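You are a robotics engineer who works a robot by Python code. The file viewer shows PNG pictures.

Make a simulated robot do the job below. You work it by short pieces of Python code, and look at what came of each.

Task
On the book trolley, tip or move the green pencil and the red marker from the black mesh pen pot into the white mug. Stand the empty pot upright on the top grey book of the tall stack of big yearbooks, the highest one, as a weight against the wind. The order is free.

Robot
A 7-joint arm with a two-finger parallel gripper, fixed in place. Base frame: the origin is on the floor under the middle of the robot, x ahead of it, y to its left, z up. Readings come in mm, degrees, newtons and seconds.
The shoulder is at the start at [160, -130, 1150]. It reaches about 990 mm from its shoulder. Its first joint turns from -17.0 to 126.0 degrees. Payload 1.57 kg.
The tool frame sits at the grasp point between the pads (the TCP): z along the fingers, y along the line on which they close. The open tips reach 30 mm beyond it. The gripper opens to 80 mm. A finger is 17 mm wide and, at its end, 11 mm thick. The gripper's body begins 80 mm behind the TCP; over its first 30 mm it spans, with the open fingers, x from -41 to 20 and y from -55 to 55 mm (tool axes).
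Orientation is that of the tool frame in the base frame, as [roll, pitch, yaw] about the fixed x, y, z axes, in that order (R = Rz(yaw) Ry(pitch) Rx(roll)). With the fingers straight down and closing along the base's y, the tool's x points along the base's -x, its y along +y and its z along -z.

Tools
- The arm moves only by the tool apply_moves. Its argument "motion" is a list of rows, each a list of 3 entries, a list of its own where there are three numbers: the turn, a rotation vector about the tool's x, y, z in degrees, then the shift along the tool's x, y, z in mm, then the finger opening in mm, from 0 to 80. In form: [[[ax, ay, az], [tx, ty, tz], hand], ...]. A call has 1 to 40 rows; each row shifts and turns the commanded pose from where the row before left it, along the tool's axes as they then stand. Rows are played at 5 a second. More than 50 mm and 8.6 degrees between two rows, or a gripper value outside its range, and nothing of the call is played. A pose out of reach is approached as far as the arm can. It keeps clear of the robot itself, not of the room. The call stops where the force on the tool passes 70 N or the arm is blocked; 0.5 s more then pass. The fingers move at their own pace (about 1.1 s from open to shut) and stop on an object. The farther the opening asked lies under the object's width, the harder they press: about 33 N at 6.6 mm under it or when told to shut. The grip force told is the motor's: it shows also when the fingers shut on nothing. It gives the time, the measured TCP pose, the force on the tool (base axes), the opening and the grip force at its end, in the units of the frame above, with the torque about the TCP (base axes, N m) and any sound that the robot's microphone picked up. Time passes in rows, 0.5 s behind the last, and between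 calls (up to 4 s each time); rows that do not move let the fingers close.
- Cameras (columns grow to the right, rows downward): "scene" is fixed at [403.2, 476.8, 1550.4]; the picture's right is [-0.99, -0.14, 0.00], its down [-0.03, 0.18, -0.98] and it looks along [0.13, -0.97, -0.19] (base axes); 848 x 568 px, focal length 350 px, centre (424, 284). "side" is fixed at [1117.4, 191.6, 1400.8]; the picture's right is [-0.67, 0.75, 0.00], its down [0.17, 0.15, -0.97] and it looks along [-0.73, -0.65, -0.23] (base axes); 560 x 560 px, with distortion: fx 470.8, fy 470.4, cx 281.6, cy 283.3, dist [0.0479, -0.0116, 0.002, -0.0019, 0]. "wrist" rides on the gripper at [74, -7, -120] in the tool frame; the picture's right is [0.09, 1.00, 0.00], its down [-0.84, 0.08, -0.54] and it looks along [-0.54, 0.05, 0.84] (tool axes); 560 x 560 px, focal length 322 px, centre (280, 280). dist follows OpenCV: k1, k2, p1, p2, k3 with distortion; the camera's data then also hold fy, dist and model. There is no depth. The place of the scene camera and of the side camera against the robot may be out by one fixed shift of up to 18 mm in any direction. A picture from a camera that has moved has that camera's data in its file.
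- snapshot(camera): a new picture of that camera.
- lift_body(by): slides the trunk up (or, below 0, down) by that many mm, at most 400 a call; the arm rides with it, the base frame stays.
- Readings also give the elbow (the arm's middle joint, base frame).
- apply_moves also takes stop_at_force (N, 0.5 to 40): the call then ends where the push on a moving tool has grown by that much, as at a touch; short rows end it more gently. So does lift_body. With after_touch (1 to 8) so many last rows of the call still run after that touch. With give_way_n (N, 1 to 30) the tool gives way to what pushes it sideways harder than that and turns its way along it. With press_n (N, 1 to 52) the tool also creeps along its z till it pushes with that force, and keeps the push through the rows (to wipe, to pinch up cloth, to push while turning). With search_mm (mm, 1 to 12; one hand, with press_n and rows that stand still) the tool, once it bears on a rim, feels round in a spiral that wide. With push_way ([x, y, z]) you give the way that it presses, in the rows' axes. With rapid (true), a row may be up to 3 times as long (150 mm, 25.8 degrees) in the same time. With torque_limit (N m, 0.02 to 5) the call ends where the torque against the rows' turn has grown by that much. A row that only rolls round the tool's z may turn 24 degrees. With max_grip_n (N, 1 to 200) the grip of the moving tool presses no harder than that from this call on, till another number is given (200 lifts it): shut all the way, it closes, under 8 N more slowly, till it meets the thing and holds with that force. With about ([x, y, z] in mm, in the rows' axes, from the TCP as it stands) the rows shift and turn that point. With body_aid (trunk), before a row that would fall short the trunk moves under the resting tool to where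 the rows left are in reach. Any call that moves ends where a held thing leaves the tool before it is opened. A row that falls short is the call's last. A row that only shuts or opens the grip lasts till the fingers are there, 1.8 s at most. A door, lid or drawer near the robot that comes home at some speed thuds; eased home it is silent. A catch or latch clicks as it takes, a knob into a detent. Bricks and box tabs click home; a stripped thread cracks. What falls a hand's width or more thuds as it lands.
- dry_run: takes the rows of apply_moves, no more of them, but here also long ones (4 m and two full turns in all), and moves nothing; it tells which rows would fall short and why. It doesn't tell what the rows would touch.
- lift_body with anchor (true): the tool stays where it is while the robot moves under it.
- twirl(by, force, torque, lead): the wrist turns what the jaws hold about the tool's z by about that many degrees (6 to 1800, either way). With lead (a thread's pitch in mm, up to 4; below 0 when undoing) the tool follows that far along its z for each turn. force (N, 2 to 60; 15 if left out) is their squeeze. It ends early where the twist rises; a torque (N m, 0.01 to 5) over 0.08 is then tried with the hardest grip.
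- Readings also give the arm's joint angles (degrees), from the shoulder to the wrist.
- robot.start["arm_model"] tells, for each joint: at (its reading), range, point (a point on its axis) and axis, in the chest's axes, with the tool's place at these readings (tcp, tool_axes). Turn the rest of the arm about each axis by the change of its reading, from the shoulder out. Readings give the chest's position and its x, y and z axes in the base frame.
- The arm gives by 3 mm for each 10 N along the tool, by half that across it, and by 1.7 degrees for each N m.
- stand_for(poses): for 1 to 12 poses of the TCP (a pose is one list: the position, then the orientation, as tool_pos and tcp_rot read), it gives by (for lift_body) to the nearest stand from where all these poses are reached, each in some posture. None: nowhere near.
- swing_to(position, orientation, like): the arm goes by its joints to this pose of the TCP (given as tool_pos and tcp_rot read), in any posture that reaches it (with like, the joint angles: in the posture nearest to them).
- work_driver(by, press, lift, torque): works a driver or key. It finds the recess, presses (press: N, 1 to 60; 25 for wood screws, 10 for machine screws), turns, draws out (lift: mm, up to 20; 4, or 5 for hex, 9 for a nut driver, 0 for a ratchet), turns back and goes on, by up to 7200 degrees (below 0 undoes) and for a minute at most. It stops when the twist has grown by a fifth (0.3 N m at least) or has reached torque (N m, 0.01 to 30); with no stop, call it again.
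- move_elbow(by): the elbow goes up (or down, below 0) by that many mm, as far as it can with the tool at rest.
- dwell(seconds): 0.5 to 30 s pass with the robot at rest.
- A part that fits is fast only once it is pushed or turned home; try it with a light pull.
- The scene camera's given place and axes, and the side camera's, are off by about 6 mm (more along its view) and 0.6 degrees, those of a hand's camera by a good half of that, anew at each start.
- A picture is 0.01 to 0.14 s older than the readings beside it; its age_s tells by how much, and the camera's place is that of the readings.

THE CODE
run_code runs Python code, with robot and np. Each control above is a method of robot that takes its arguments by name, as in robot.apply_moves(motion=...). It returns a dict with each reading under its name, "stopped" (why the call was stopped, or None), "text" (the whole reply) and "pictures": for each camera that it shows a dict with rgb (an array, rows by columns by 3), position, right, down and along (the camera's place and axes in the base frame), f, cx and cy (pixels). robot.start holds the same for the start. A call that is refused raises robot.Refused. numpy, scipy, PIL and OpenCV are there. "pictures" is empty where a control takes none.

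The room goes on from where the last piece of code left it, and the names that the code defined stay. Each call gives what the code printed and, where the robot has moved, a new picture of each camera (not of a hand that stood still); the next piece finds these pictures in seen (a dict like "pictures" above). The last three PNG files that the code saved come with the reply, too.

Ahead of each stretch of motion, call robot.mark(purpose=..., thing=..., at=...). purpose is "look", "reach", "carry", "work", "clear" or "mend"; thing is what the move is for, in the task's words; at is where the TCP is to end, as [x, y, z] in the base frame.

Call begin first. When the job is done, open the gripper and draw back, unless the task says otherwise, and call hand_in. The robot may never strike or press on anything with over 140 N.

Request:
begin()

```text
The code runs in /workdir/runs/start0.
time_s: 0.0
tool_pos: [432.5, -20.5, 1433.7]
tcp_rot: [-180.0, 0.1, -179.9]
contact_force: [-0.4, -0.2, -0.3]
moment: [0.03, 0.01, 0.01]
gripper_width: 80.0
grip_force: 0.1
joint angles: [9.3, -14.0, 22.4, 91.5, 5.4, 101.4, 13.6]
elbow: [98.8, -105.2, 1550.5]
trunk travel left (down, up): [-725.0, 65.0]
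chest position: [160.1, -1.4, 1148.6]
chest axes: [[1.0, 0.0004, -0.0003], [-0.0004, 1.0, -0.0003], [0.0003, 0.0003, 1.0]]
at 0 s; pictures: scene, wrist, side
```

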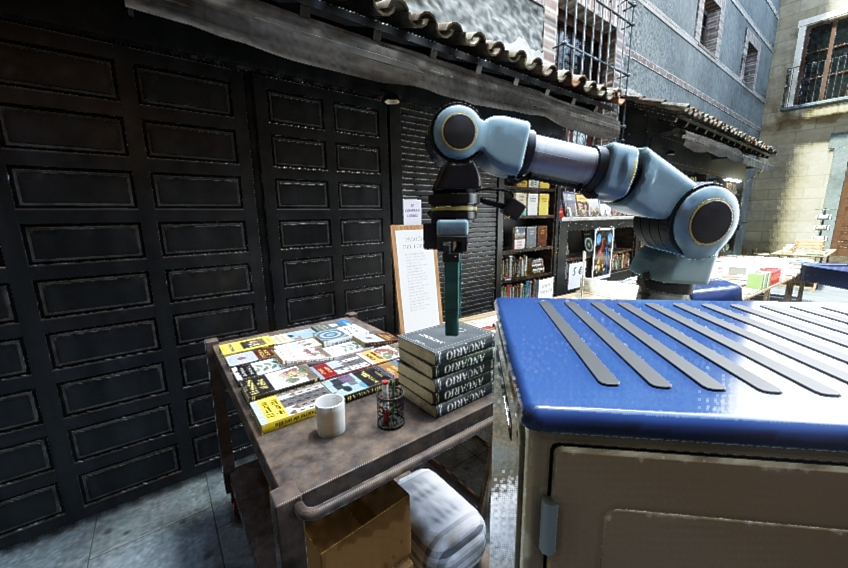

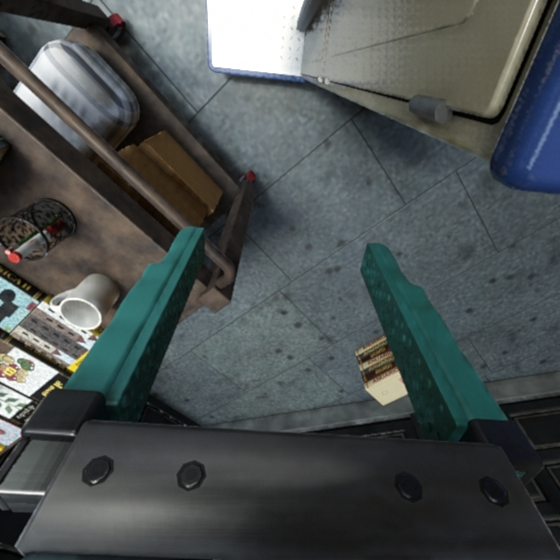

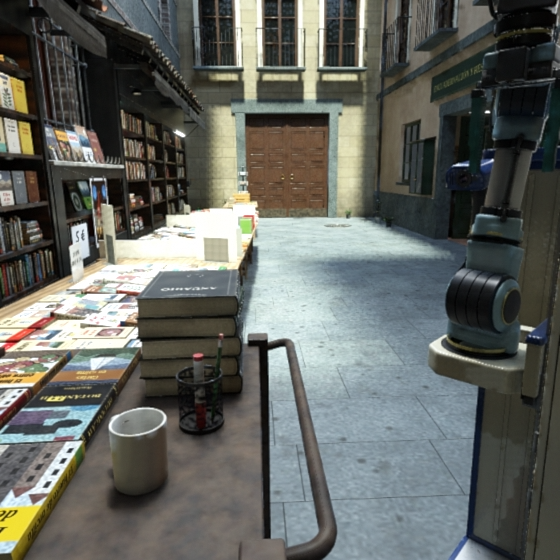

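```python
import json
print(robot.start.keys())
print(robot.start['text'])
print(robot.start['arm_model'])
from PIL import Image
P=robot.start['pictures']
for k,v in P.items():
    print(k,{a:(b if a!='rgb' else b.shape) for a,b in v.items()})
def crop(pic,box,s,name):
    im=Image.fromarray(pic['rgb']).crop(box)
    im=im.resize((im.width*s,im.height*s),Image.LANCZOS); im.save(name)
crop(P['scene'],(290,300,510,460),5,'a.png')
crop(P['side'],(90,250,290,510),4,'b.png')
crop(P['wrist'],(0,170,180,350),5,'c.png')
```

```text
dict_keys(['stopped', 'text', 'time_s', 'tool_pos', 'tcp_rot', 'contact_force', 'moment', 'gripper_width', 'grip_force', 'joint angles', 'elbow', 'trunk travel left (down, up)', 'chest position', 'chest axes', 'pictures', 'arm_model'])
time_s: 0.0
tool_pos: [432.5, -20.5, 1433.7]
tcp_rot: [-180.0, 0.1, -179.9]
contact_force: [-0.4, -0.2, -0.3]
moment: [0.03, 0.01, 0.01]
gripper_width: 80.0
grip_force: 0.1
joint angles: [9.3, -14.0, 22.4, 91.5, 5.4, 101.4, 13.6]
elbow: [98.8, -105.2, 1550.5]
trunk travel left (down, up): [-725.0, 65.0]
chest position: [160.1, -1.4, 1148.6]
chest axes: [[1.0, 0.0004, -0.0003], [-0.0004, 1.0, -0.0003], [0.0003, 0.0003, 1.0]]
{'at': [9.29, -13.96, 22.43, 91.48, 5.39, 101.41, 13.6], 'range': [[-15.0, 124.0], [-18.0, 155.0], [-147.0, 147.0], [2.0, 147.0], [-164.0, 164.0], [-115.0, 115.0], [-172.0, 172.0]], 'point': [[-0.3, -130.3, -99.6], [-0.3, -130.3, 0.4], [-29.1, -125.7, 117.7], [-59.3, -105.7, 400.0], [41.2, -77.6, 460.7], [272.6, -21.5, 508.9], [272.6, -21.5, 438.9]], 'axis': [[0.0003, 0.0003, -1.0], [0.1614, 0.9869, 0.0003], [-0.2383, 0.0386, 0.9704], [-0.2163, 0.972, -0.0918], [0.9526, 0.2307, 0.1981], [-0.2355, 0.9719, 0.0003], [0.0002, 0.0004, -1.0]], 'slides': [False, False, False, False, False, False, False], 'tcp':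 [272.7, -21.5, 283.9], 'tool_axes': [[-1.0, -0.0003, -0.0002], [-0.0003, 1.0, 0.0004], [0.0002, 0.0004, -1.0]]}
scene {'position': array([ 403.2,  476.8, 1550.4]), 'right': array([-0.9907, -0.1361,  0.    ]), 'down': array([-0.0254,  0.1847, -0.9825]), 'along': array([ 0.1337, -0.9733, -0.1865]), 'f': 350.3, 'cx': 424.0, 'cy': 284.0, 'age_s': 0.078, 'rgb': (568, 848, 3)}
wrist {'position': array([ 359.7,  -26.4, 1553.3]), 'right': array([-0.0943,  0.9956, -0.0016]), 'down': array([0.8371, 0.0802, 0.5411]), 'along': array([ 0.5388,  0.0496, -0.8409]), 'f': 321.8, 'cx': 280.0, 'cy': 280.0, 'age_s': 0.048, 'rgb': (560, 560, 3)}
side {'position': array([1117.4,  191.6, 1400.8]), 'right': array([-0.6669,  0.7452,  0.    ]), 'down': array([ 0.1698,  0.152 , -0.9737]), 'along': array([-0.7256, -0.6493, -0.2279]), 'f': 470.8, 'cx': 281.6, 'cy': 283.3, 'fy': 470.4, 'dist': array([ 0.0479, -0.0116,  0.002 , -0.0019,  0.    ]), 'model': 'radial', 'age_s': 0.044, 'rgb': (560, 560, 3)}
at 0 s; pictures: a.png, b.png, c.png
```

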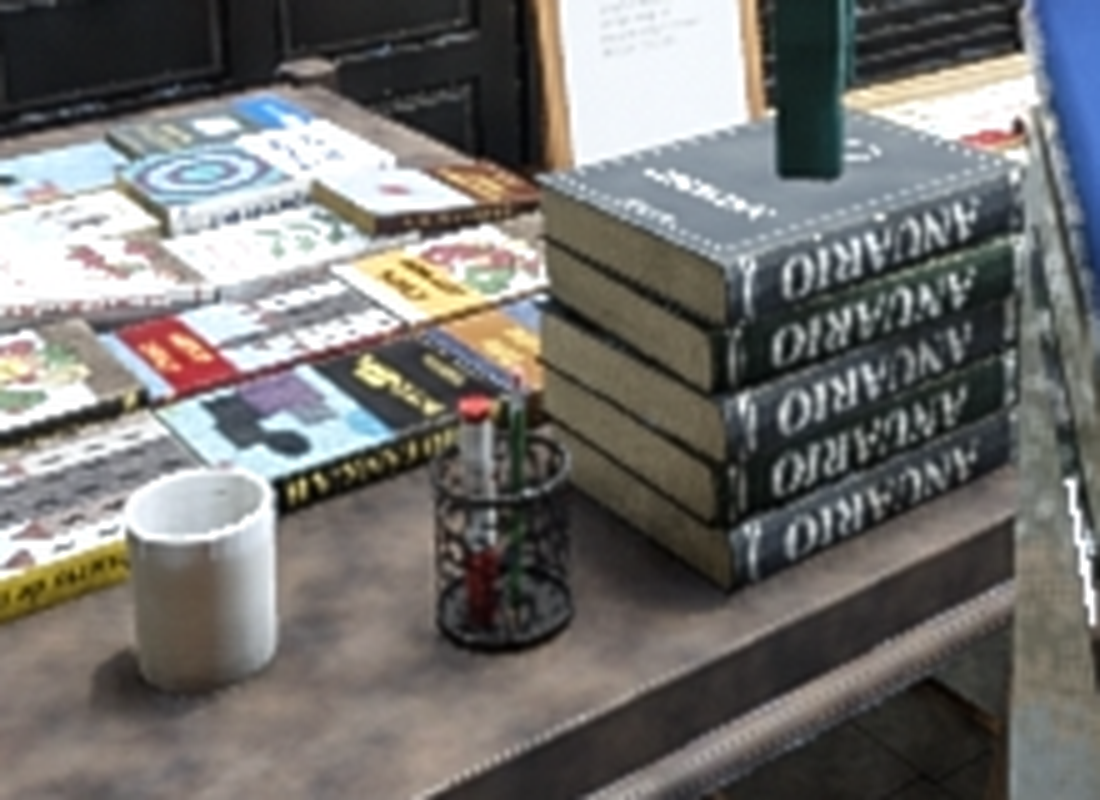

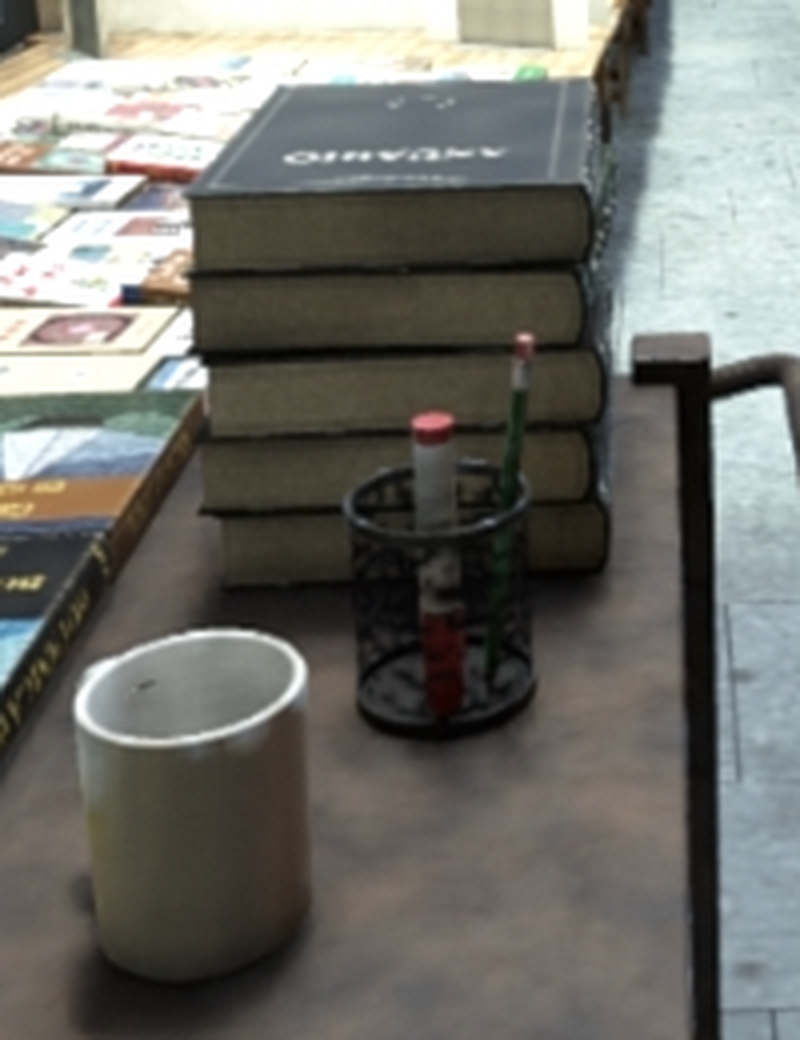

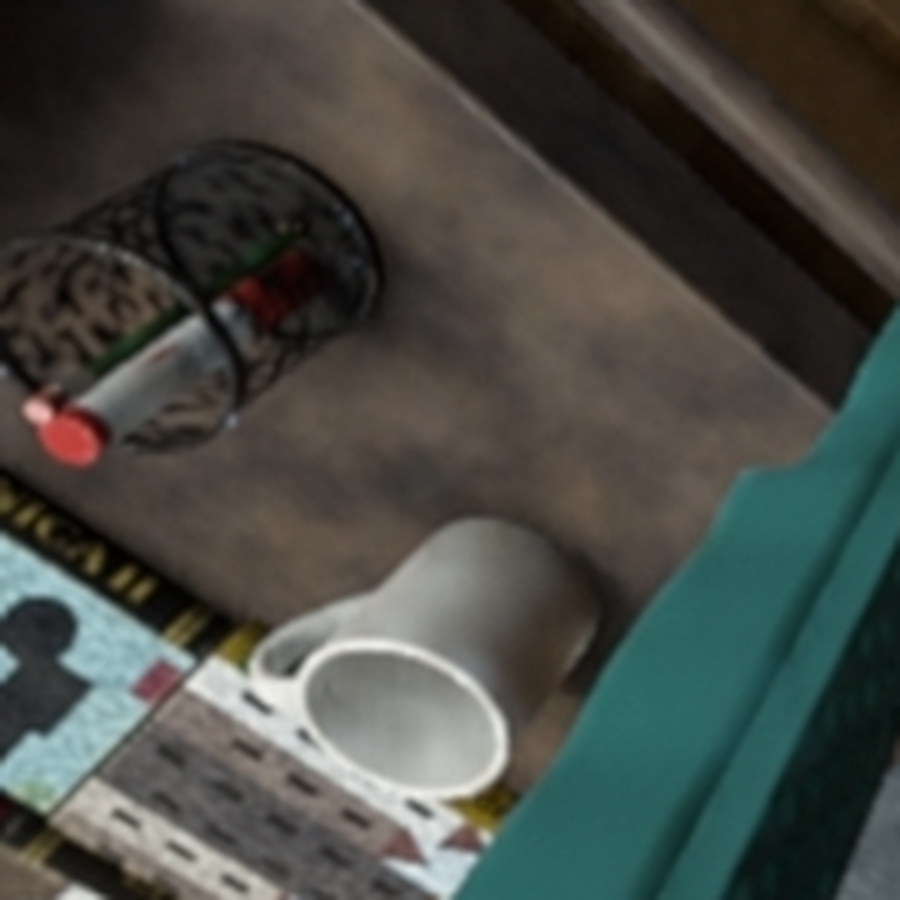

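```python
import cv2
from scipy.spatial.transform import Rotation as Rot
from scipy.optimize import least_squares
np.set_printoptions(precision=1,suppress=True)
def ray(pic,u,v):
    fy=pic.get('fy',pic['f'])
    if 'dist' in pic:
        K=np.array([[pic['f'],0,pic['cx']],[0,fy,pic['cy']],[0,0,1]])
        x,y=cv2.undistortPoints(np.array([[[u,v]]],float),K,np.array(pic['dist']))[0,0]
    else:
        x,y=(u-pic['cx'])/pic['f'],(v-pic['cy'])/fy
    d=x*np.array(pic['right'])+y*np.array(pic['down'])+np.array(pic['along'])
    return np.array(pic['position'],float),d/np.linalg.norm(d)
def proj(pic,p):
    p=np.atleast_2d(p)-pic['position']
    x=p@pic['right']/(p@pic['along']);y=p@pic['down']/(p@pic['along'])
    if 'dist' in pic:
        k1,k2,p1,p2,k3=pic['dist'];r2=x*x+y*y
        g=1+k1*r2+k2*r2**2+k3*r2**3
        x,y=x*g+2*p1*x*y+p2*(r2+2*x*x),y*g+p1*(r2+2*y*y)+2*p2*x*y
    return np.stack([x*pic['f']+pic['cx'],y*pic.get('fy',pic['f'])+pic['cy']],1)
def tri(obs):
    A=np.zeros((3,3));b=np.zeros(3);R=[]
    for pic,u,v in obs:
        o,d=ray(pic,u,v);M=np.eye(3)-np.outer(d,d);A+=M;b+=M@o;R.append((o,d))
    p=np.linalg.solve(A,b)
    return p,[round(float(np.linalg.norm(np.cross(p-o,d))),1) for o,d in R]
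def onz(pic,u,v,z):
    o,d=ray(pic,u,v);return o+d*(z-o[2])/d[2]
S=lambda x,y:(P['scene'],290+x/5,300+y/5)
D=lambda x,y:(P['side'],90+x/4,250+y/4)
W=lambda x,y:(P['wrist'],x/5,170+y/5)
pts={'marker top':[S(474,404),D(433,422),W(70,438)],
'pencil top':[S(517,380),D(525,338),W(40,408)],
'mug rim':[S(200,505),D(192,688),W(405,718)],
'pot rim':[S(502,462),D(437,502),W(110,345)],
'pot base':[S(505,612),D(447,690),W(270,255)],
'book c1':[S(728,258),D(590,183)],
'book c2':[S(538,178),D(188,195)],
'book c3':[S(1025,165),D(594,80)],
'book c4':[S(830,102),D(280,85)],
'book base':[S(730,590),D(606,572)],
}
for k,o in pts.items():
    print(k,*tri(o))
    if len(o)==3:
        print('    ',tri(o[:2])[0],tri(o[1:])[0],tri(o[::2])[0])
```

```text
marker top [ 643.7 -427.1 1096.1] [4.3, 2.7, 6.3]
     [ 640.5 -429.1 1092.5] [ 646.3 -425.5 1098.1] [ 644.5 -429.  1096.3]
pencil top [ 612.2 -401.6 1129. ] [6.9, 1.2, 7.4]
     [ 608.7 -402.6 1125.4] [ 614.8 -400.2 1133.2] [ 615.9 -409.7 1123. ]
mug rim [ 790.7 -380.4 1049.9] [5.7, 1.6, 6.8]
     [ 787.7 -384.  1045. ] [ 793.4 -378.5 1053.1] [ 790.6 -380.6 1050.7]
pot rim [ 632.6 -440.7 1052.3] [4.9, 3.5, 6.3]
     [ 628.7 -444.4 1048.1] [ 635.9 -438.5 1053.9] [ 631.4 -438.6 1056.3]
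pot base [ 633.8 -438.3  961.5] [7.7, 3.4, 10.0]
     [ 628.  -442.4  954.9] [ 638.4 -435.1  966.2] [ 635.1 -441.8  960.5]
book c1 [ 500.6 -479.1 1165.8] [2.8, 2.8]
book c2 [ 641.4 -612.5 1163.1] [1.6, 1.6]
book c3 [ 319.8 -669.8 1165.5] [3.7, 3.7]
book c4 [ 456.9 -808.6 1163.5] [2.9, 2.9]
book base [ 498.  -475.8  956.7] [2.8, 2.8]
at 0 s; pictures: none, as the robot has not moved
```

```python
def crop(pic,box,s,name,gam=1.0,marks=None):
    a=pic['rgb'].astype(float)/255
    a=(a**gam*255).astype(np.uint8)
    im=Image.fromarray(a).crop(box)
    im=im.resize((im.width*s,im.height*s),Image.BICUBIC)
    if marks is not None:
        from PIL import ImageDraw
        d=ImageDraw.Draw(im)
        for u,v in proj(pic,np.array(marks)):
            x,y=(u-box[0])*s,(v-box[1])*s
            d.ellipse((x-2,y-2,x+2,y+2),fill=(255,0,255))
    im.save(name)
crop(P['scene'],(365,368,415,438),14,'a.png',0.6)
crop(P['side'],(165,325,235,445),9,'b.png',0.6)
crop(P['wrist'],(0,190,90,275),11,'c.png',0.6)
```

```text
at 0 s; pictures: a.png, b.png, c.png
```

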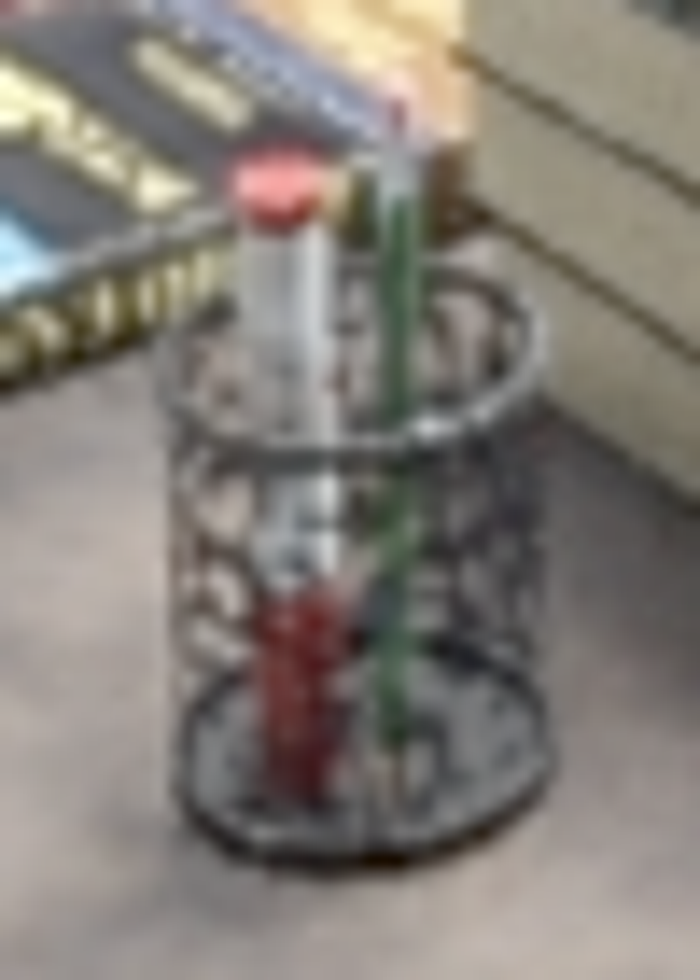

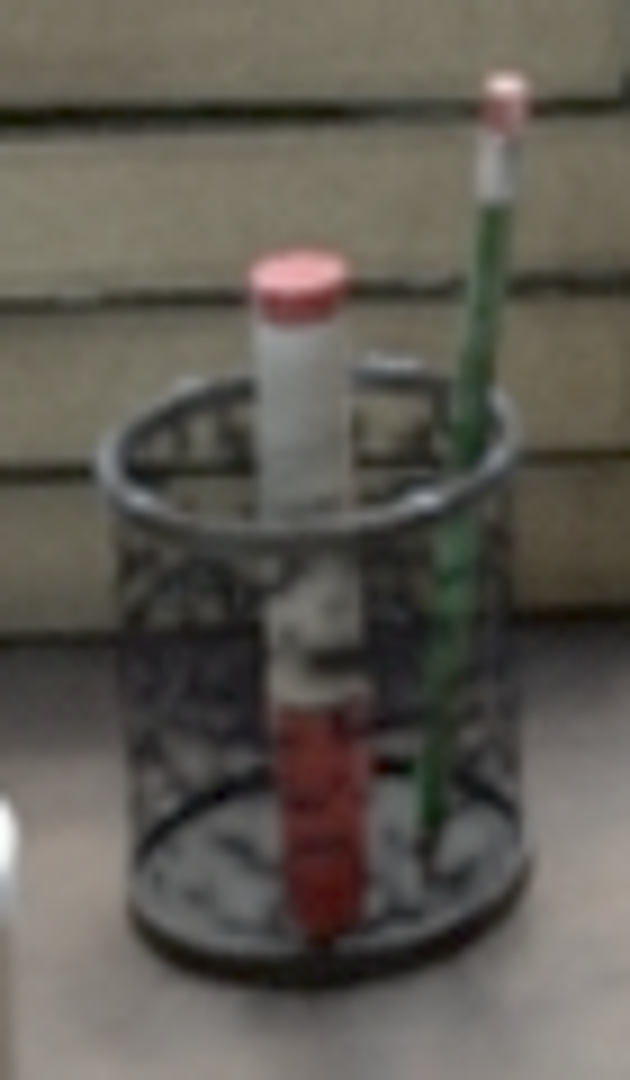

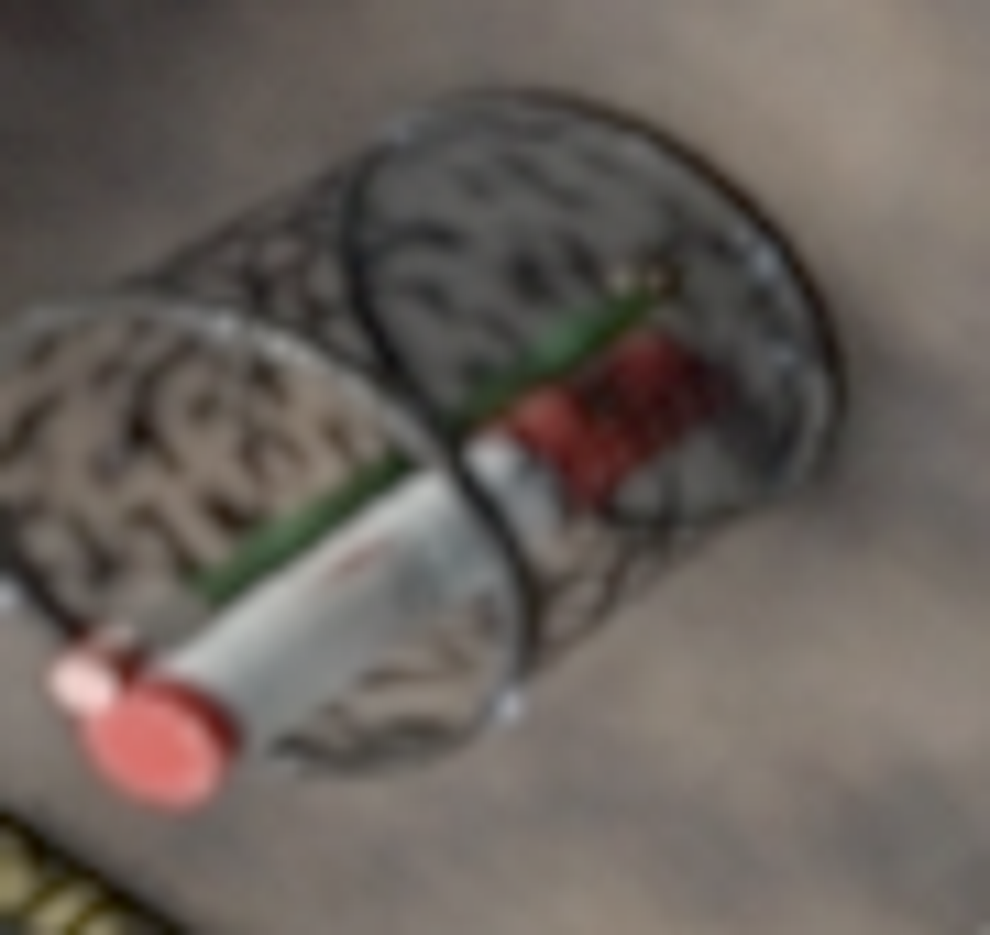

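```python
def Rof(r): return Rot.from_euler('xyz',r,degrees=True).as_matrix()
p0=np.array(robot.start['tool_pos']);R0=Rof(robot.start['tcp_rot'])
mk=[p0+R0@np.array([x,y,z]) for x in(-8.5,8.5) for y in (-51,-40,40,51) for z in (30,)]+[p0+R0@np.array([x,y,-80]) for x in(-41,20) for y in (-55,55)]
crop(P['scene'],(400,90,560,350),4,'a.png',0.6,mk)
crop(P['side'],(440,0,560,200),5,'b.png',0.6,mk)
crop(P['wrist'],(140,200,440,330),4,'c.png',0.8,mk)
```

```text
at 0 s; pictures: a.png, b.png, c.png
```

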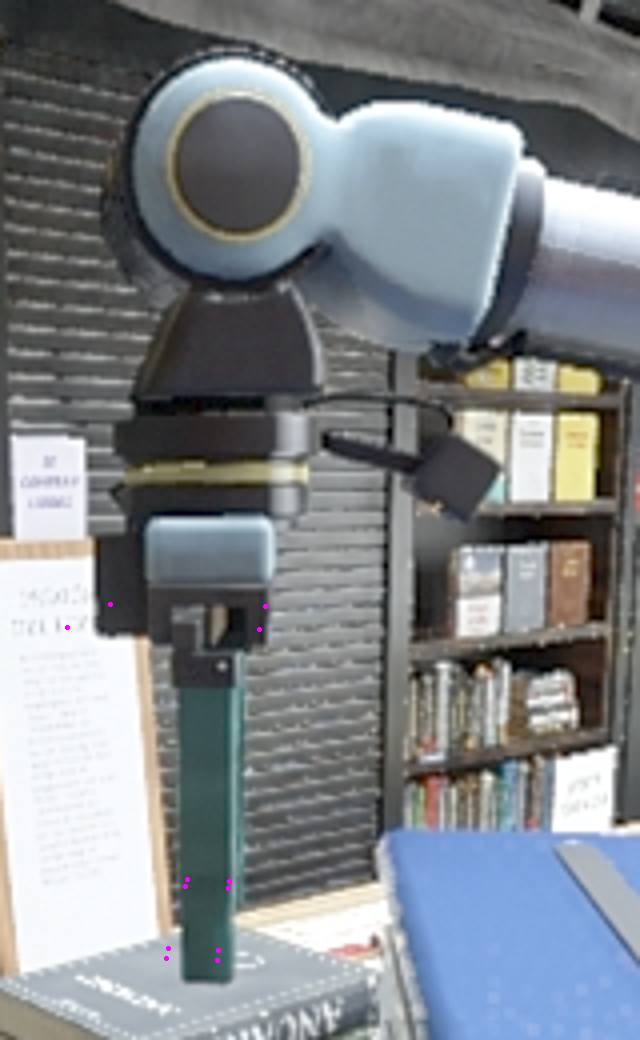

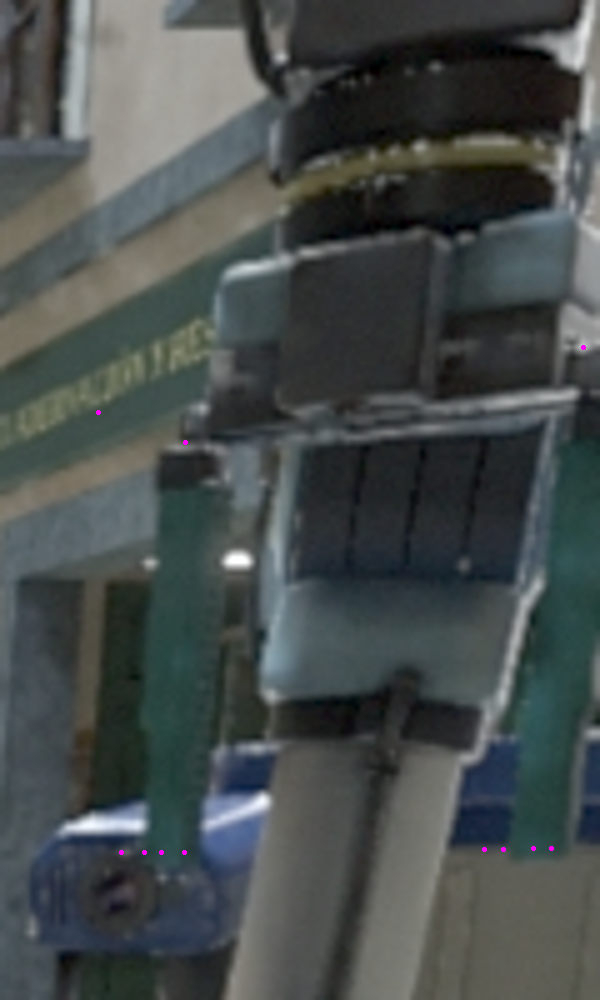

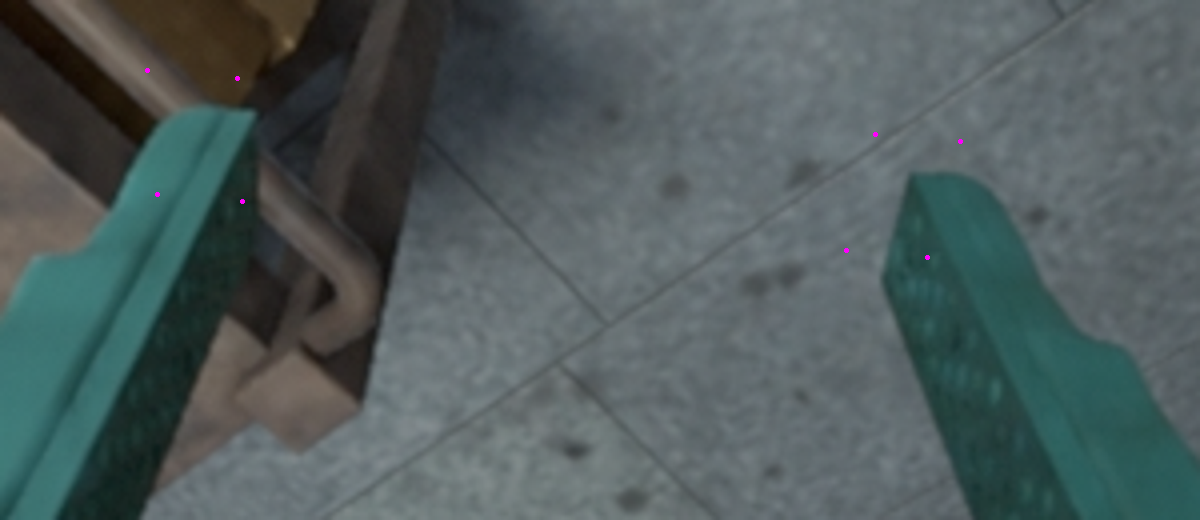

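```python
S1=lambda x,y:('scene',365+x/14,368+y/14)
D1=lambda x,y:('side',165+x/9,325+y/9)
W1=lambda x,y:('w0',x/11,190+y/11)
S0=lambda x,y:('scene',290+x/5,300+y/5)
D0=lambda x,y:('side',90+x/4,250+y/4)
W0=lambda x,y:('w0',x/5,170+y/5)
PIC={'scene':P['scene'],'side':P['side'],'w0':P['wrist']}
OBS={'marker top':[S1(277,183),D1(299,272),W1(155,750)],
'pencil top':[S1(400,85),D1(507,85),W1(82,685)],
'marker capedge':[S1(298,580),D1(320,695),W1(545,465)],
'pencil tip':[S1(388,810),D1(426,880),W1(690,265)],
'mug rim':[S0(200,505),D0(192,688),W0(405,718)],
'pot rim':[S1(352,360),D1(311,452)],
'pot base':[S1(365,745),D1(330,868),W1(595,308)],
'book c1':[S0(728,258),D0(590,183)],
'book c2':[S0(538,178),D0(188,195)],
'book c3':[S0(1025,165),D0(594,80)],
'book c4':[S0(830,102),D0(280,85)],
'book base':[S0(730,590),D0(606,572)],
}
T0=lambda x,y,z:p0+R0@np.array([x,y,z])
KN=[('w0',T0(8.5,-40,30),140+255/4,200+110/4),('w0',T0(-8.5,-40,30),140+258/4,200+218/4),
('w0',T0(8.5,40,30),140+908/4,200+174/4),('w0',T0(-8.5,40,30),140+882/4,200+278/4),
('scene',T0(0,46,30),400+208/4,90+981/4),('side',T0(0,-45,30),440+174/5,868/5),('side',T0(0,45,30),440+539/5,857/5)]
def corr(pic,c,kind):
    # c: shift (cam axes) and rotation (cam axes)
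    A=np.stack([pic['right'],pic['down'],pic['along']],1)
    B=A@Rot.from_rotvec(np.radians(c[3:6])).as_matrix()
    q=dict(pic);q['position']=np.array(pic['position'])+A@c[:3];q['right'],q['down'],q['along']=B.T
    return q
kind=lambda n:'w' if n[0]=='w' else ('scene' if n.startswith('scene') else 'side')
CAL={}
def cp(n): return corr(PIC[n],CAL[kind(n)],None)
def BA(verbose=True):
    global CAL,X
    names=list(OBS)
    x0=np.concatenate([np.zeros(18)]+[tri([(PIC[n],u,v) for n,u,v in OBS[k]])[0] for k in names])
    def f(x):
        C={'scene':x[:6],'side':x[6:12],'w':x[12:18]}
        Q={n:corr(PIC[n],C[kind(n)],None) for n in PIC}
        r=[x[:3]/10,x[3:6]/0.6,x[6:9]/10,x[9:12]/0.6,x[12:15]/3.5,x[15:18]/0.4]
        for i,k in enumerate(names):
            for n,u,v in OBS[k]: r.append((proj(Q[n],x[18+3*i:21+3*i])[0]-[u,v])/0.8)
        for n,p,u,v in KN: r.append((proj(Q[n],p)[0]-[u,v])/1.0)
        return np.concatenate(r)
    s=least_squares(f,x0,loss='soft_l1');x=s.x
    CAL={'scene':x[:6],'side':x[6:12],'w':x[12:18]}
    cov=np.linalg.inv(s.jac.T@s.jac);sd=np.sqrt(np.diag(cov))
    X={k:x[18+3*i:21+3*i] for i,k in enumerate(names)}
    if verbose:
        for k in CAL: print(k,np.round(CAL[k],2).tolist())
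        for i,k in enumerate(names): print(k,X[k],sd[18+3*i:21+3*i],[np.round(proj(cp(n),X[k])[0]-[u,v],1).tolist() for n,u,v in OBS[k]])
        print([np.round(proj(cp(n),p)[0]-[u,v],1).tolist() for n,p,u,v in KN])
BA()
```

```text
scene [-4.69, -10.32, 5.34, -0.28, 0.06, 0.39]
side [-1.87, 1.56, 0.19, 0.47, -0.31, 0.03]
w [-2.24, -4.04, 3.96, 0.02, -0.28, -0.22]
marker top [ 646.5 -431.3 1099.6] [3.6 5.6 4.9] [[-0.1, -0.3], [-0.1, -0.1], [0.2, -0.2]]
pencil top [ 614.8 -406.1 1134.7] [3.3 5.1 4.4] [[-0.2, -0.3], [-0.1, -0.0], [0.1, -0.2]]
marker capedge [ 644.  -430.6 1010.1] [4.  6.4 6. ] [[0.1, 0.3], [0.8, 0.6], [-1.0, 0.8]]
pencil tip [ 624.6 -425.7  964.8] [3.9 6.3 6.4] [[0.2, -0.5], [0.1, 0.3], [0.0, 0.1]]
mug rim [ 793.1 -385.1 1052.7] [4.6 5.8 5.4] [[-0.0, -0.0], [-0.1, -0.2], [0.2, -0.2]]
pot rim [ 634.8 -444.5 1054.5] [4.1 6.6 5.6] [[0.0, -0.4], [0.1, 0.2]]
pot base [ 634.2 -444.3  965.2] [4.  6.5 6.5] [[0.0, 0.1], [0.0, -0.0], [-0.0, 0.1]]
book c1 [ 506.2 -482.2 1170.9] [3.9 6.8 4.8] [[0.0, 0.9], [-0.1, -0.5]]
book c2 [ 646.5 -615.9 1168.6] [4.7 9.2 5.4] [[0.0, 0.3], [-0.1, -0.2]]
book c3 [ 325.4 -674.5 1170.8] [ 6.1 11.4  6.3] [[0.0, 0.2], [-0.0, -0.1]]
book c4 [ 462.2 -813.7 1169. ] [ 6.1 14.   6.9] [[-0.0, -0.1], [0.0, 0.1]]
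book base [ 504.7 -477.8  963.7] [4.3 7.6 7. ] [[-0.0, 0.4], [-0.1, -0.3]]
[[0.1, -1.1], [0.5, 2.8], [0.2, -2.5], [-1.1, 1.0], [-0.1, -0.2], [0.1, -0.5], [-0.2, 0.8]]
at 0 s; pictures: none, as the robot has not moved
```

```python
def Rdown(yaw): return Rot.from_euler('z',yaw,degrees=True).as_matrix()@np.diag([-1.,1,-1])
def eul(R): return Rot.from_matrix(R).as_euler('xyz',degrees=True)
ST=dict(p=p0.copy(),R=R0.copy(),g=80.)
def rows_of(poses,p=None,R=None):
    p=ST['p'] if p is None else p;R=ST['R'] if R is None else R
    rows=[]
    for q,Q,g in poses:
        rows.append([np.degrees(Rot.from_matrix(R.T@Q).as_rotvec()).tolist(),(R.T@(q-p)).tolist(),float(g)])
        p,R=q,Q
    return rows
def path(way,R1=None,g1=None,step=38,rad=40,nmin=3,rspan=(0,1),gspan=(0,1),p=None,R=None,g=None):
    """smooth path through way points (corners rounded), eased at both ends"""
    p=ST['p'] if p is None else p;R=ST['R'] if R is None else R;g=ST['g'] if g is None else g
    R1=R if R1 is None else R1;g1=g if g1 is None else g1
    W=[np.array(p,float)]+[np.array(w,float) for w in way];pts=[W[0]]
    for i in range(1,len(W)-1):
        a,b=W[i-1]-W[i],W[i+1]-W[i];la,lb=np.linalg.norm(a),np.linalg.norm(b)
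        r=rad[i-1] if hasattr(rad,'__len__') else rad
        A=W[i]+a/la*min(r,la*(0.95 if i==1 else .5));B=W[i]+b/lb*min(r,lb*(0.95 if i==len(W)-2 else .5))
        for t in np.linspace(0,1,20): pts.append((1-t)**2*A+2*t*(1-t)*W[i]+t*t*B)
    pts.append(W[-1]);pts=np.array(pts)
    s=np.r_[0,np.cumsum(np.linalg.norm(np.diff(pts,axis=0),axis=1))];L=s[-1]
    rv=Rot.from_matrix(R.T@R1).as_rotvec();ang=np.degrees(np.linalg.norm(rv))
    n=max(nmin,int(np.ceil(L/step))+2,int(np.ceil(ang/(rspan[1]-rspan[0])/7))+2)
    v=np.array([min(1,(i+1)/3,(n-i)/3) for i in range(n)]);u=np.cumsum(v)/v.sum()
    out=[]
    for t in u:
        q=np.array([np.interp(t*L,s,pts[:,k]) for k in range(3)])
        tr=np.clip((t-rspan[0])/(rspan[1]-rspan[0]),0,1);tg=np.clip((t-gspan[0])/(gspan[1]-gspan[0]),0,1)
        out.append((q,R@Rot.from_rotvec(rv*tr).as_matrix(),g+(g1-g)*tg))
    return out
def go(poses,**kw):
    r=robot.apply_moves(motion=rows_of(poses),**kw)
    ST['p']=np.array(r['tool_pos'],float);ST['R']=Rof(r['tcp_rot']);ST['g']=poses[-1][2]
    print(r['text']);print('aim',poses[-1][0],eul(poses[-1][1]))
    return r
YAW=-50
Rg=Rdown(YAW);print(eul(Rg),Rg)
pl=path([[616,-409,1290],[616,-409,1205]],Rg,40,rad=80,rspan=(0,0.85),gspan=(0.2,0.8))
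print(len(pl))
print(robot.dry_run(motion=rows_of(pl))['text'])
chk=[pl[-1],(np.array([616,-409,1115.]),Rg,40),(np.array([616,-409,1240.]),Rg,40),(np.array([780,-350,1240.]),Rg,40),(np.array([800,-390,1220.]),Rg,40),(np.array([800,-390,1095.]),Rg,40),(np.array([660,-415,1060.]),Rg,40),(np.array([660,-415,1300.]),Rg,40),(np.array([515,-620,1300.]),Rg,40),(np.array([515,-620,1260.]),Rg,40)]
print(robot.dry_run(motion=rows_of(chk))['text'])
```

```text
[180.   0. 130.] [[-0.6  0.8  0. ]
 [ 0.8  0.6  0. ]
 [ 0.   0.  -1. ]]
16
every row is in reach
every row is in reach
at 0 s; pictures: scene, wrist, side
```

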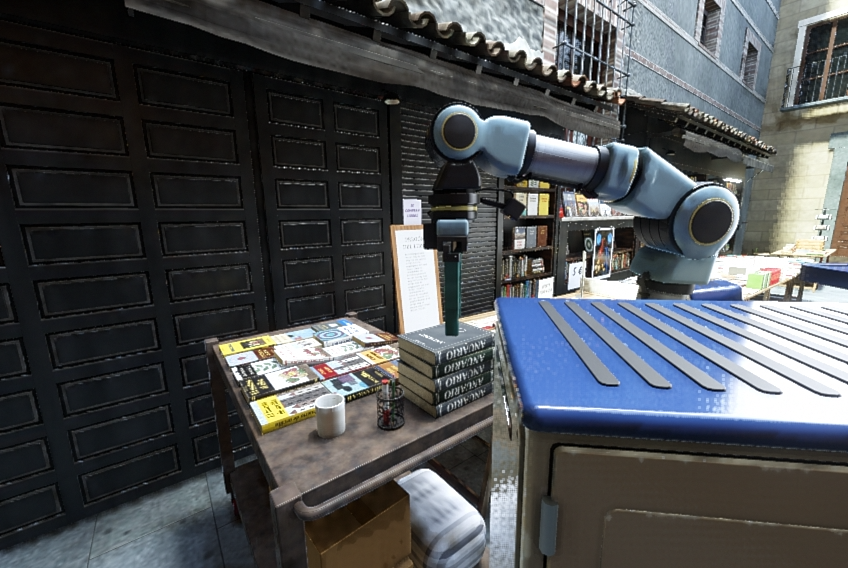

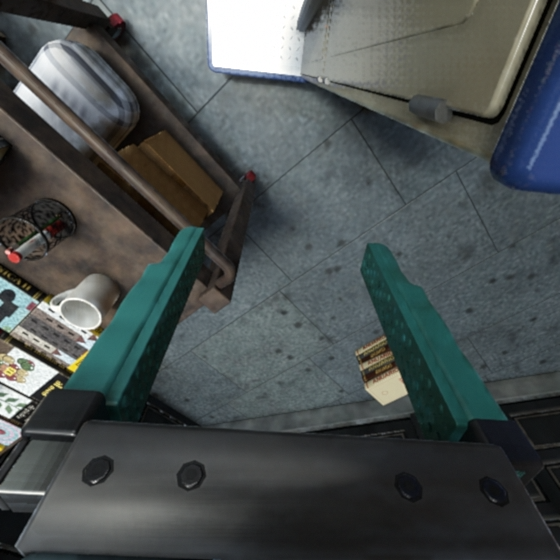

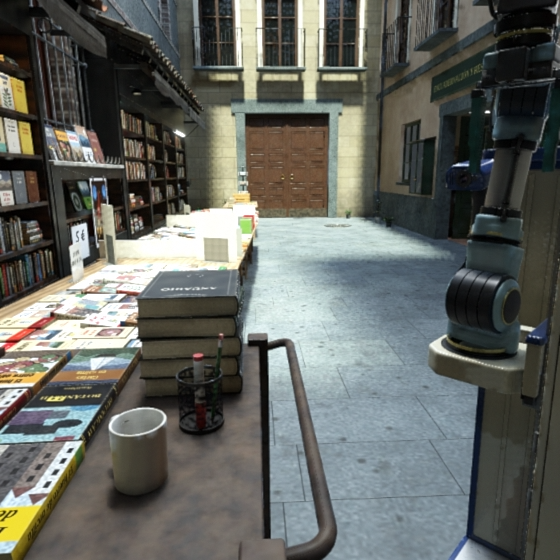

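```python
robot.mark(purpose='reach',thing='green pencil',at=[616,-409,1205])
r=go(pl)
print(r['pictures'].keys())
```

```text
time_s: 4.6
tool_pos: [615.9, -410.5, 1201.6]
tcp_rot: [-179.9, -0.2, 129.8]
contact_force: [0.2, -0.2, -0.6]
moment: [-0.01, 0.01, 0.02]
gripper_width: 40.4
grip_force: 0.2
joint angles: [30.9, 21.5, -0.9, 87.9, 0.4, 70.8, 18.3]
elbow: [319.1, -225.8, 1508.8]
joints allow a turn about the tool's z of: [180.0, -240.0]
trunk travel left (down, up): [-725.0, 65.0]
chest position: [160.3, -1.9, 1148.5]
chest axes: [[1.0, 0.0, -0.0004], [0.0, 1.0, 0.0001], [0.0004, -0.0001, 1.0]]
aim [ 616. -409. 1205.] [180.   0. 130.]
dict_keys([])
at 5 s; pictures: scene, wrist, side
```

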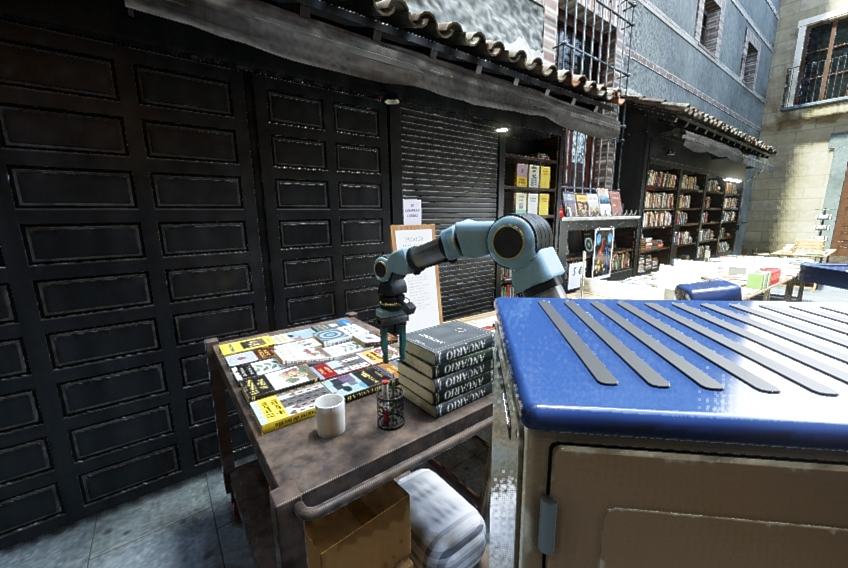

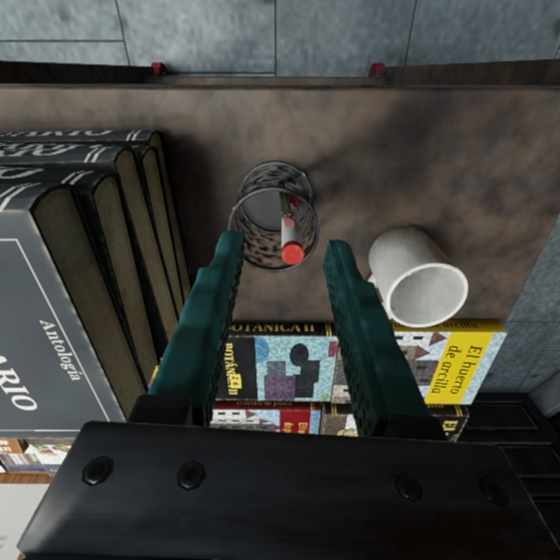

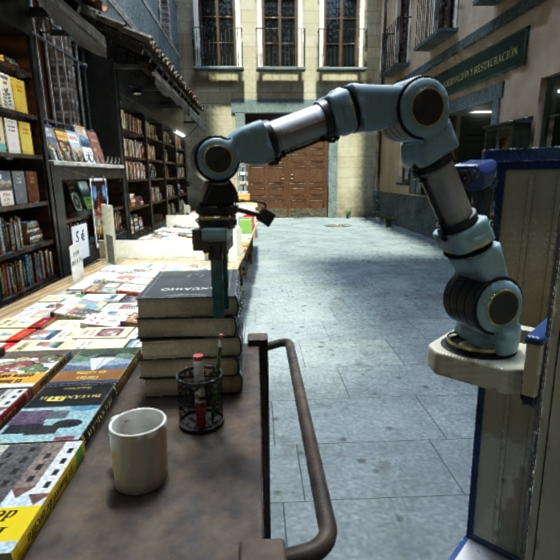

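```python
PIC['w1']=seen['wrist'];PIC['scene1']=seen['scene'];PIC['side1']=seen['side']
p1,R1=ST['p'].copy(),ST['R'].copy()
print(seen['wrist']['position'],p1+R1@[74,-7,-120])
T1=lambda x,y,z:p1+R1@np.array([x,y,z])
mk=list(X.values())+[T1(x,y,30) for x in(-8.5,8.5) for y in(-20,20)]
crop(cp('w1'),(210,150,360,290),7,'a.png',0.7,mk)
crop(cp('side1'),(170,280,260,440),7,'b.png',0.7,mk)
crop(cp('scene1'),(360,325,430,440),9,'c.png',0.7,mk)
```

```text
[ 562.7 -356.  1325.3] [ 563.6 -358.3 1321.9]
at 5 s; pictures: a.png, b.png, c.png
```

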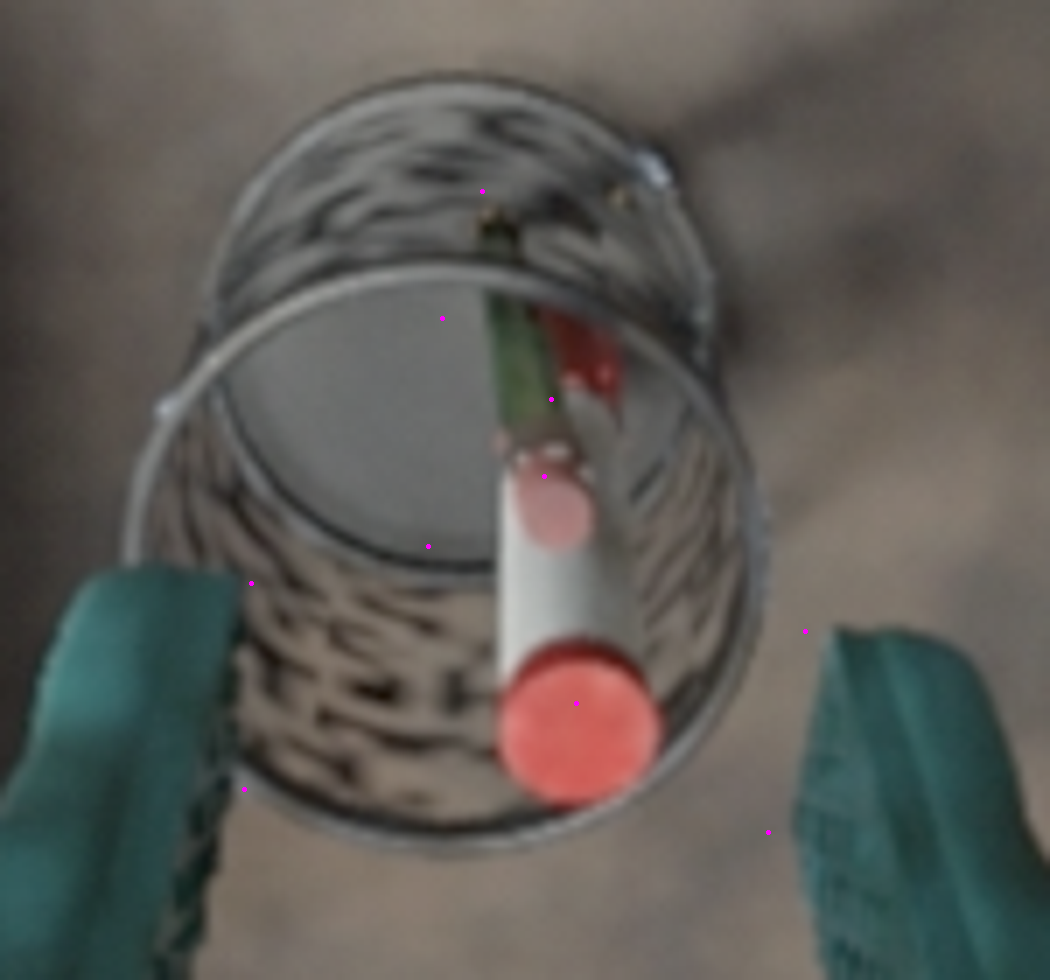

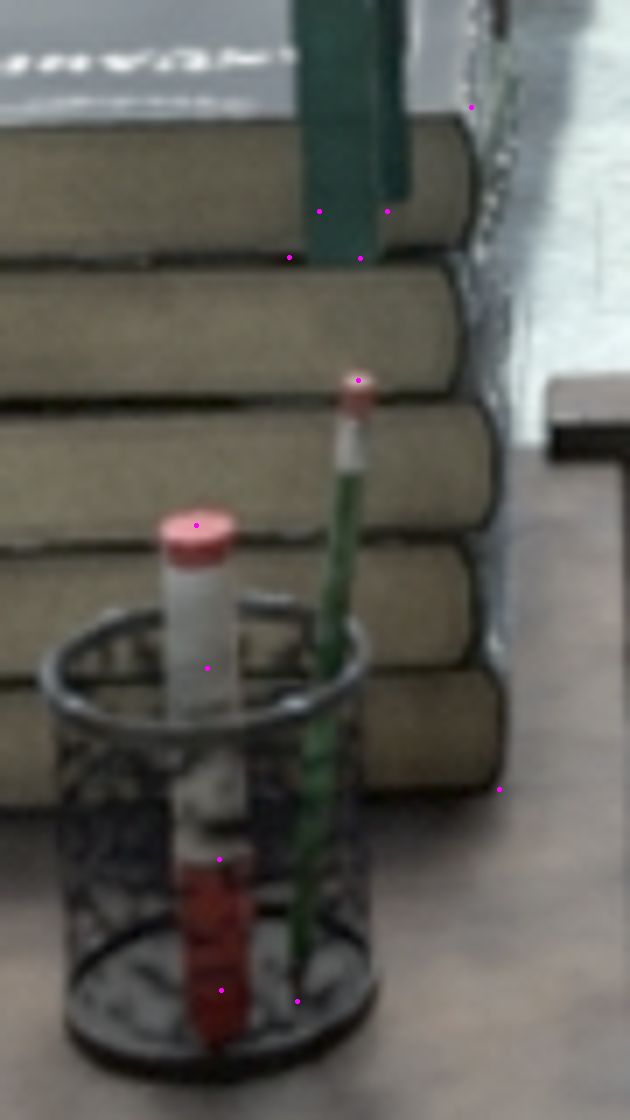

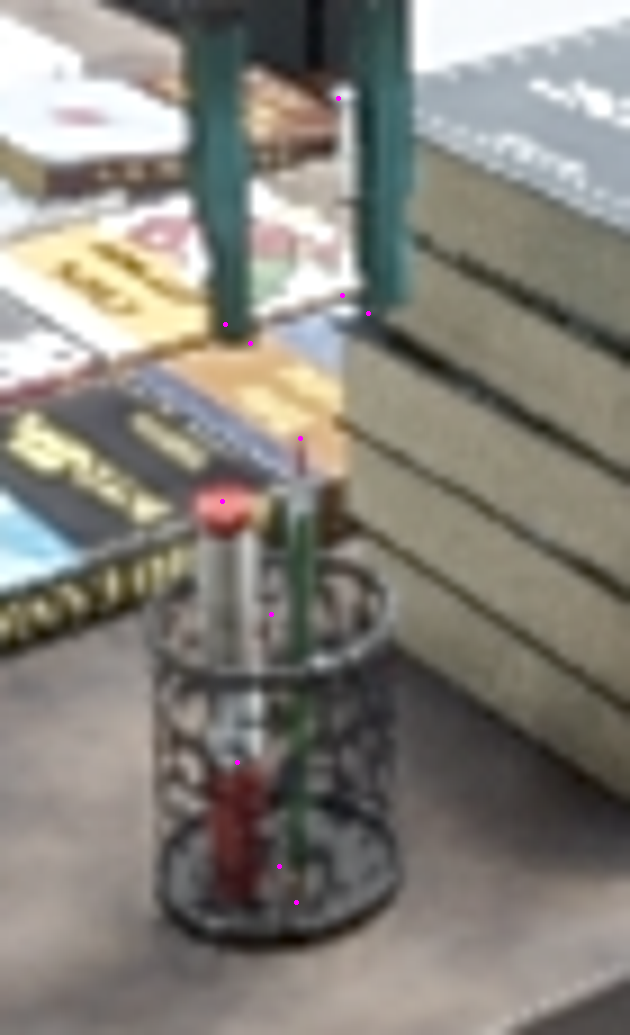

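```python
w=P['wrist'];A0=np.stack([w['right'],w['down'],w['along']],1)
Rtc=R0.T@A0;ptc=R0.T@(w['position']-p0);print(ptc)
def tcp_from(w):
    A=np.stack([w['right'],w['down'],w['along']],1);R=Rot.from_matrix(A@Rtc.T).as_matrix()
    return w['position']-R@ptc,R
p1,R1=tcp_from(PIC['w1']);print(p1,eul(R1))
ST['p'],ST['R']=p1.copy(),R1.copy()
Wa=lambda x,y:('w1',210+x/7,150+y/7)
OBS['marker top'].append(Wa(579,731));OBS['pencil top'].append(Wa(556,514))
OBS['pot rim'].append(Wa(445,553));OBS['pot base'].append(Wa(460,328))
OBS['mug rim'].append(('w1',428,295.5))
KN+=[('side1',T1(0,27,30),170+343/7,280+264/7),('side1',T1(8.5,-21,30),170+410/7,280+203/7),
('scene1',T1(0,26,30),360+228/9,325+340/9),('scene1',T1(0,-26,30),360+380/9,325+305/9),
('w1',T1(8.5,-21,30),*Wa(240,575)[1:]),('w1',T1(8.5,21,30),*Wa(835,630)[1:]),('w1',T1(-8.5,21,30),*Wa(797,835)[1:])]
BA()
th=np.linspace(0,2*np.pi,24,endpoint=False)
circ=lambda c,r:[c+r*np.array([np.cos(t),np.sin(t),0]) for t in th]
mk=list(X.values())+circ(X['pot rim'],39)+circ(X['mug rim'],39)
crop(cp('w1'),(210,150,490,340),4,'a.png',0.7,mk)
crop(cp('side1'),(90,280,260,510),5,'b.png',0.7,mk)
crop(cp('w1'),(0,110,220,450),3,'c.png',0.7,mk)
```

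```text
[  72.6   -5.8 -119.7]
[ 613.6 -407.9 1205.5] [179.9  -0.1 129.7]
scene [-3.98, -8.68, 3.89, -0.03, -0.02, 0.55]
side [-3.44, 2.09, -0.13, 0.63, -0.27, 0.26]
w [-1.92, -5.69, 3.85, -0.32, -0.42, -0.4]
marker top [ 647.8 -432.5 1102. ] [1.  1.  1.7] [[0.0, -0.3], [-0.4, -0.0], [-0.2, -0.6], [0.3, -0.1]]
pencil top [ 616.6 -406.9 1137.1] [0.7 0.7 1.6] [[-0.3, -0.3], [-0.4, -0.0], [-0.0, -0.0], [-0.0, -0.2]]
marker capedge [ 645.8 -431.1 1013.2] [1.8 2.6 2.5] [[0.0, 0.2], [0.7, 0.6], [-0.9, 0.7]]
pencil tip [ 626.6 -426.1  968.2] [1.6 1.8 2.4] [[0.1, -0.6], [0.1, 0.3], [0.0, 0.0]]
mug rim [ 794.8 -385.  1056.1] [1.5 1.3 1.6] [[-0.1, 0.0], [-0.1, -0.3], [0.5, -0.2], [-0.1, 0.1]]
pot rim [ 635.9 -443.3 1057.6] [1.1 1.2 2.1] [[0.1, -0.1], [0.9, 0.3], [-0.0, 0.3]]
pot base [ 636.2 -443.9  969.1] [1.3 1.2 2.2] [[-0.1, 0.0], [0.3, -0.0], [0.3, 0.1], [-0.2, 0.2]]
book c1 [ 507.4 -482.4 1173.6] [2.5 3.8 2.7] [[0.0, 0.9], [-0.1, -0.5]]
book c2 [ 647.8 -615.5 1172.2] [2.6 5.1 2.6] [[0.0, 0.4], [-0.1, -0.2]]
book c3 [ 326.8 -673.9 1174.2] [4.7 7.7 4.2] [[0.0, 0.1], [-0.0, -0.1]]
book c4 [ 463.7 -812.5 1173.4] [4.3 9.3 4.2] [[-0.0, -0.1], [0.0, 0.1]]
book base [ 506.6 -478.3  966.9] [2.7 4.  3.5] [[-0.0, 0.4], [-0.1, -0.2]]
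[[0.4, 0.2], [0.8, 3.9], [0.5, -0.8], [-0.9, 2.5], [-0.0, -0.1], [0.3, -0.2], [-0.1, 0.8], [-0.5, -0.7], [-0.5, 0.2], [0.1, -0.1], [0.2, -0.4], [-0.7, -0.8], [0.1, -0.8], [-0.3, -0.5]]
at 5 s; pictures: a.png, b.png, c.png
```

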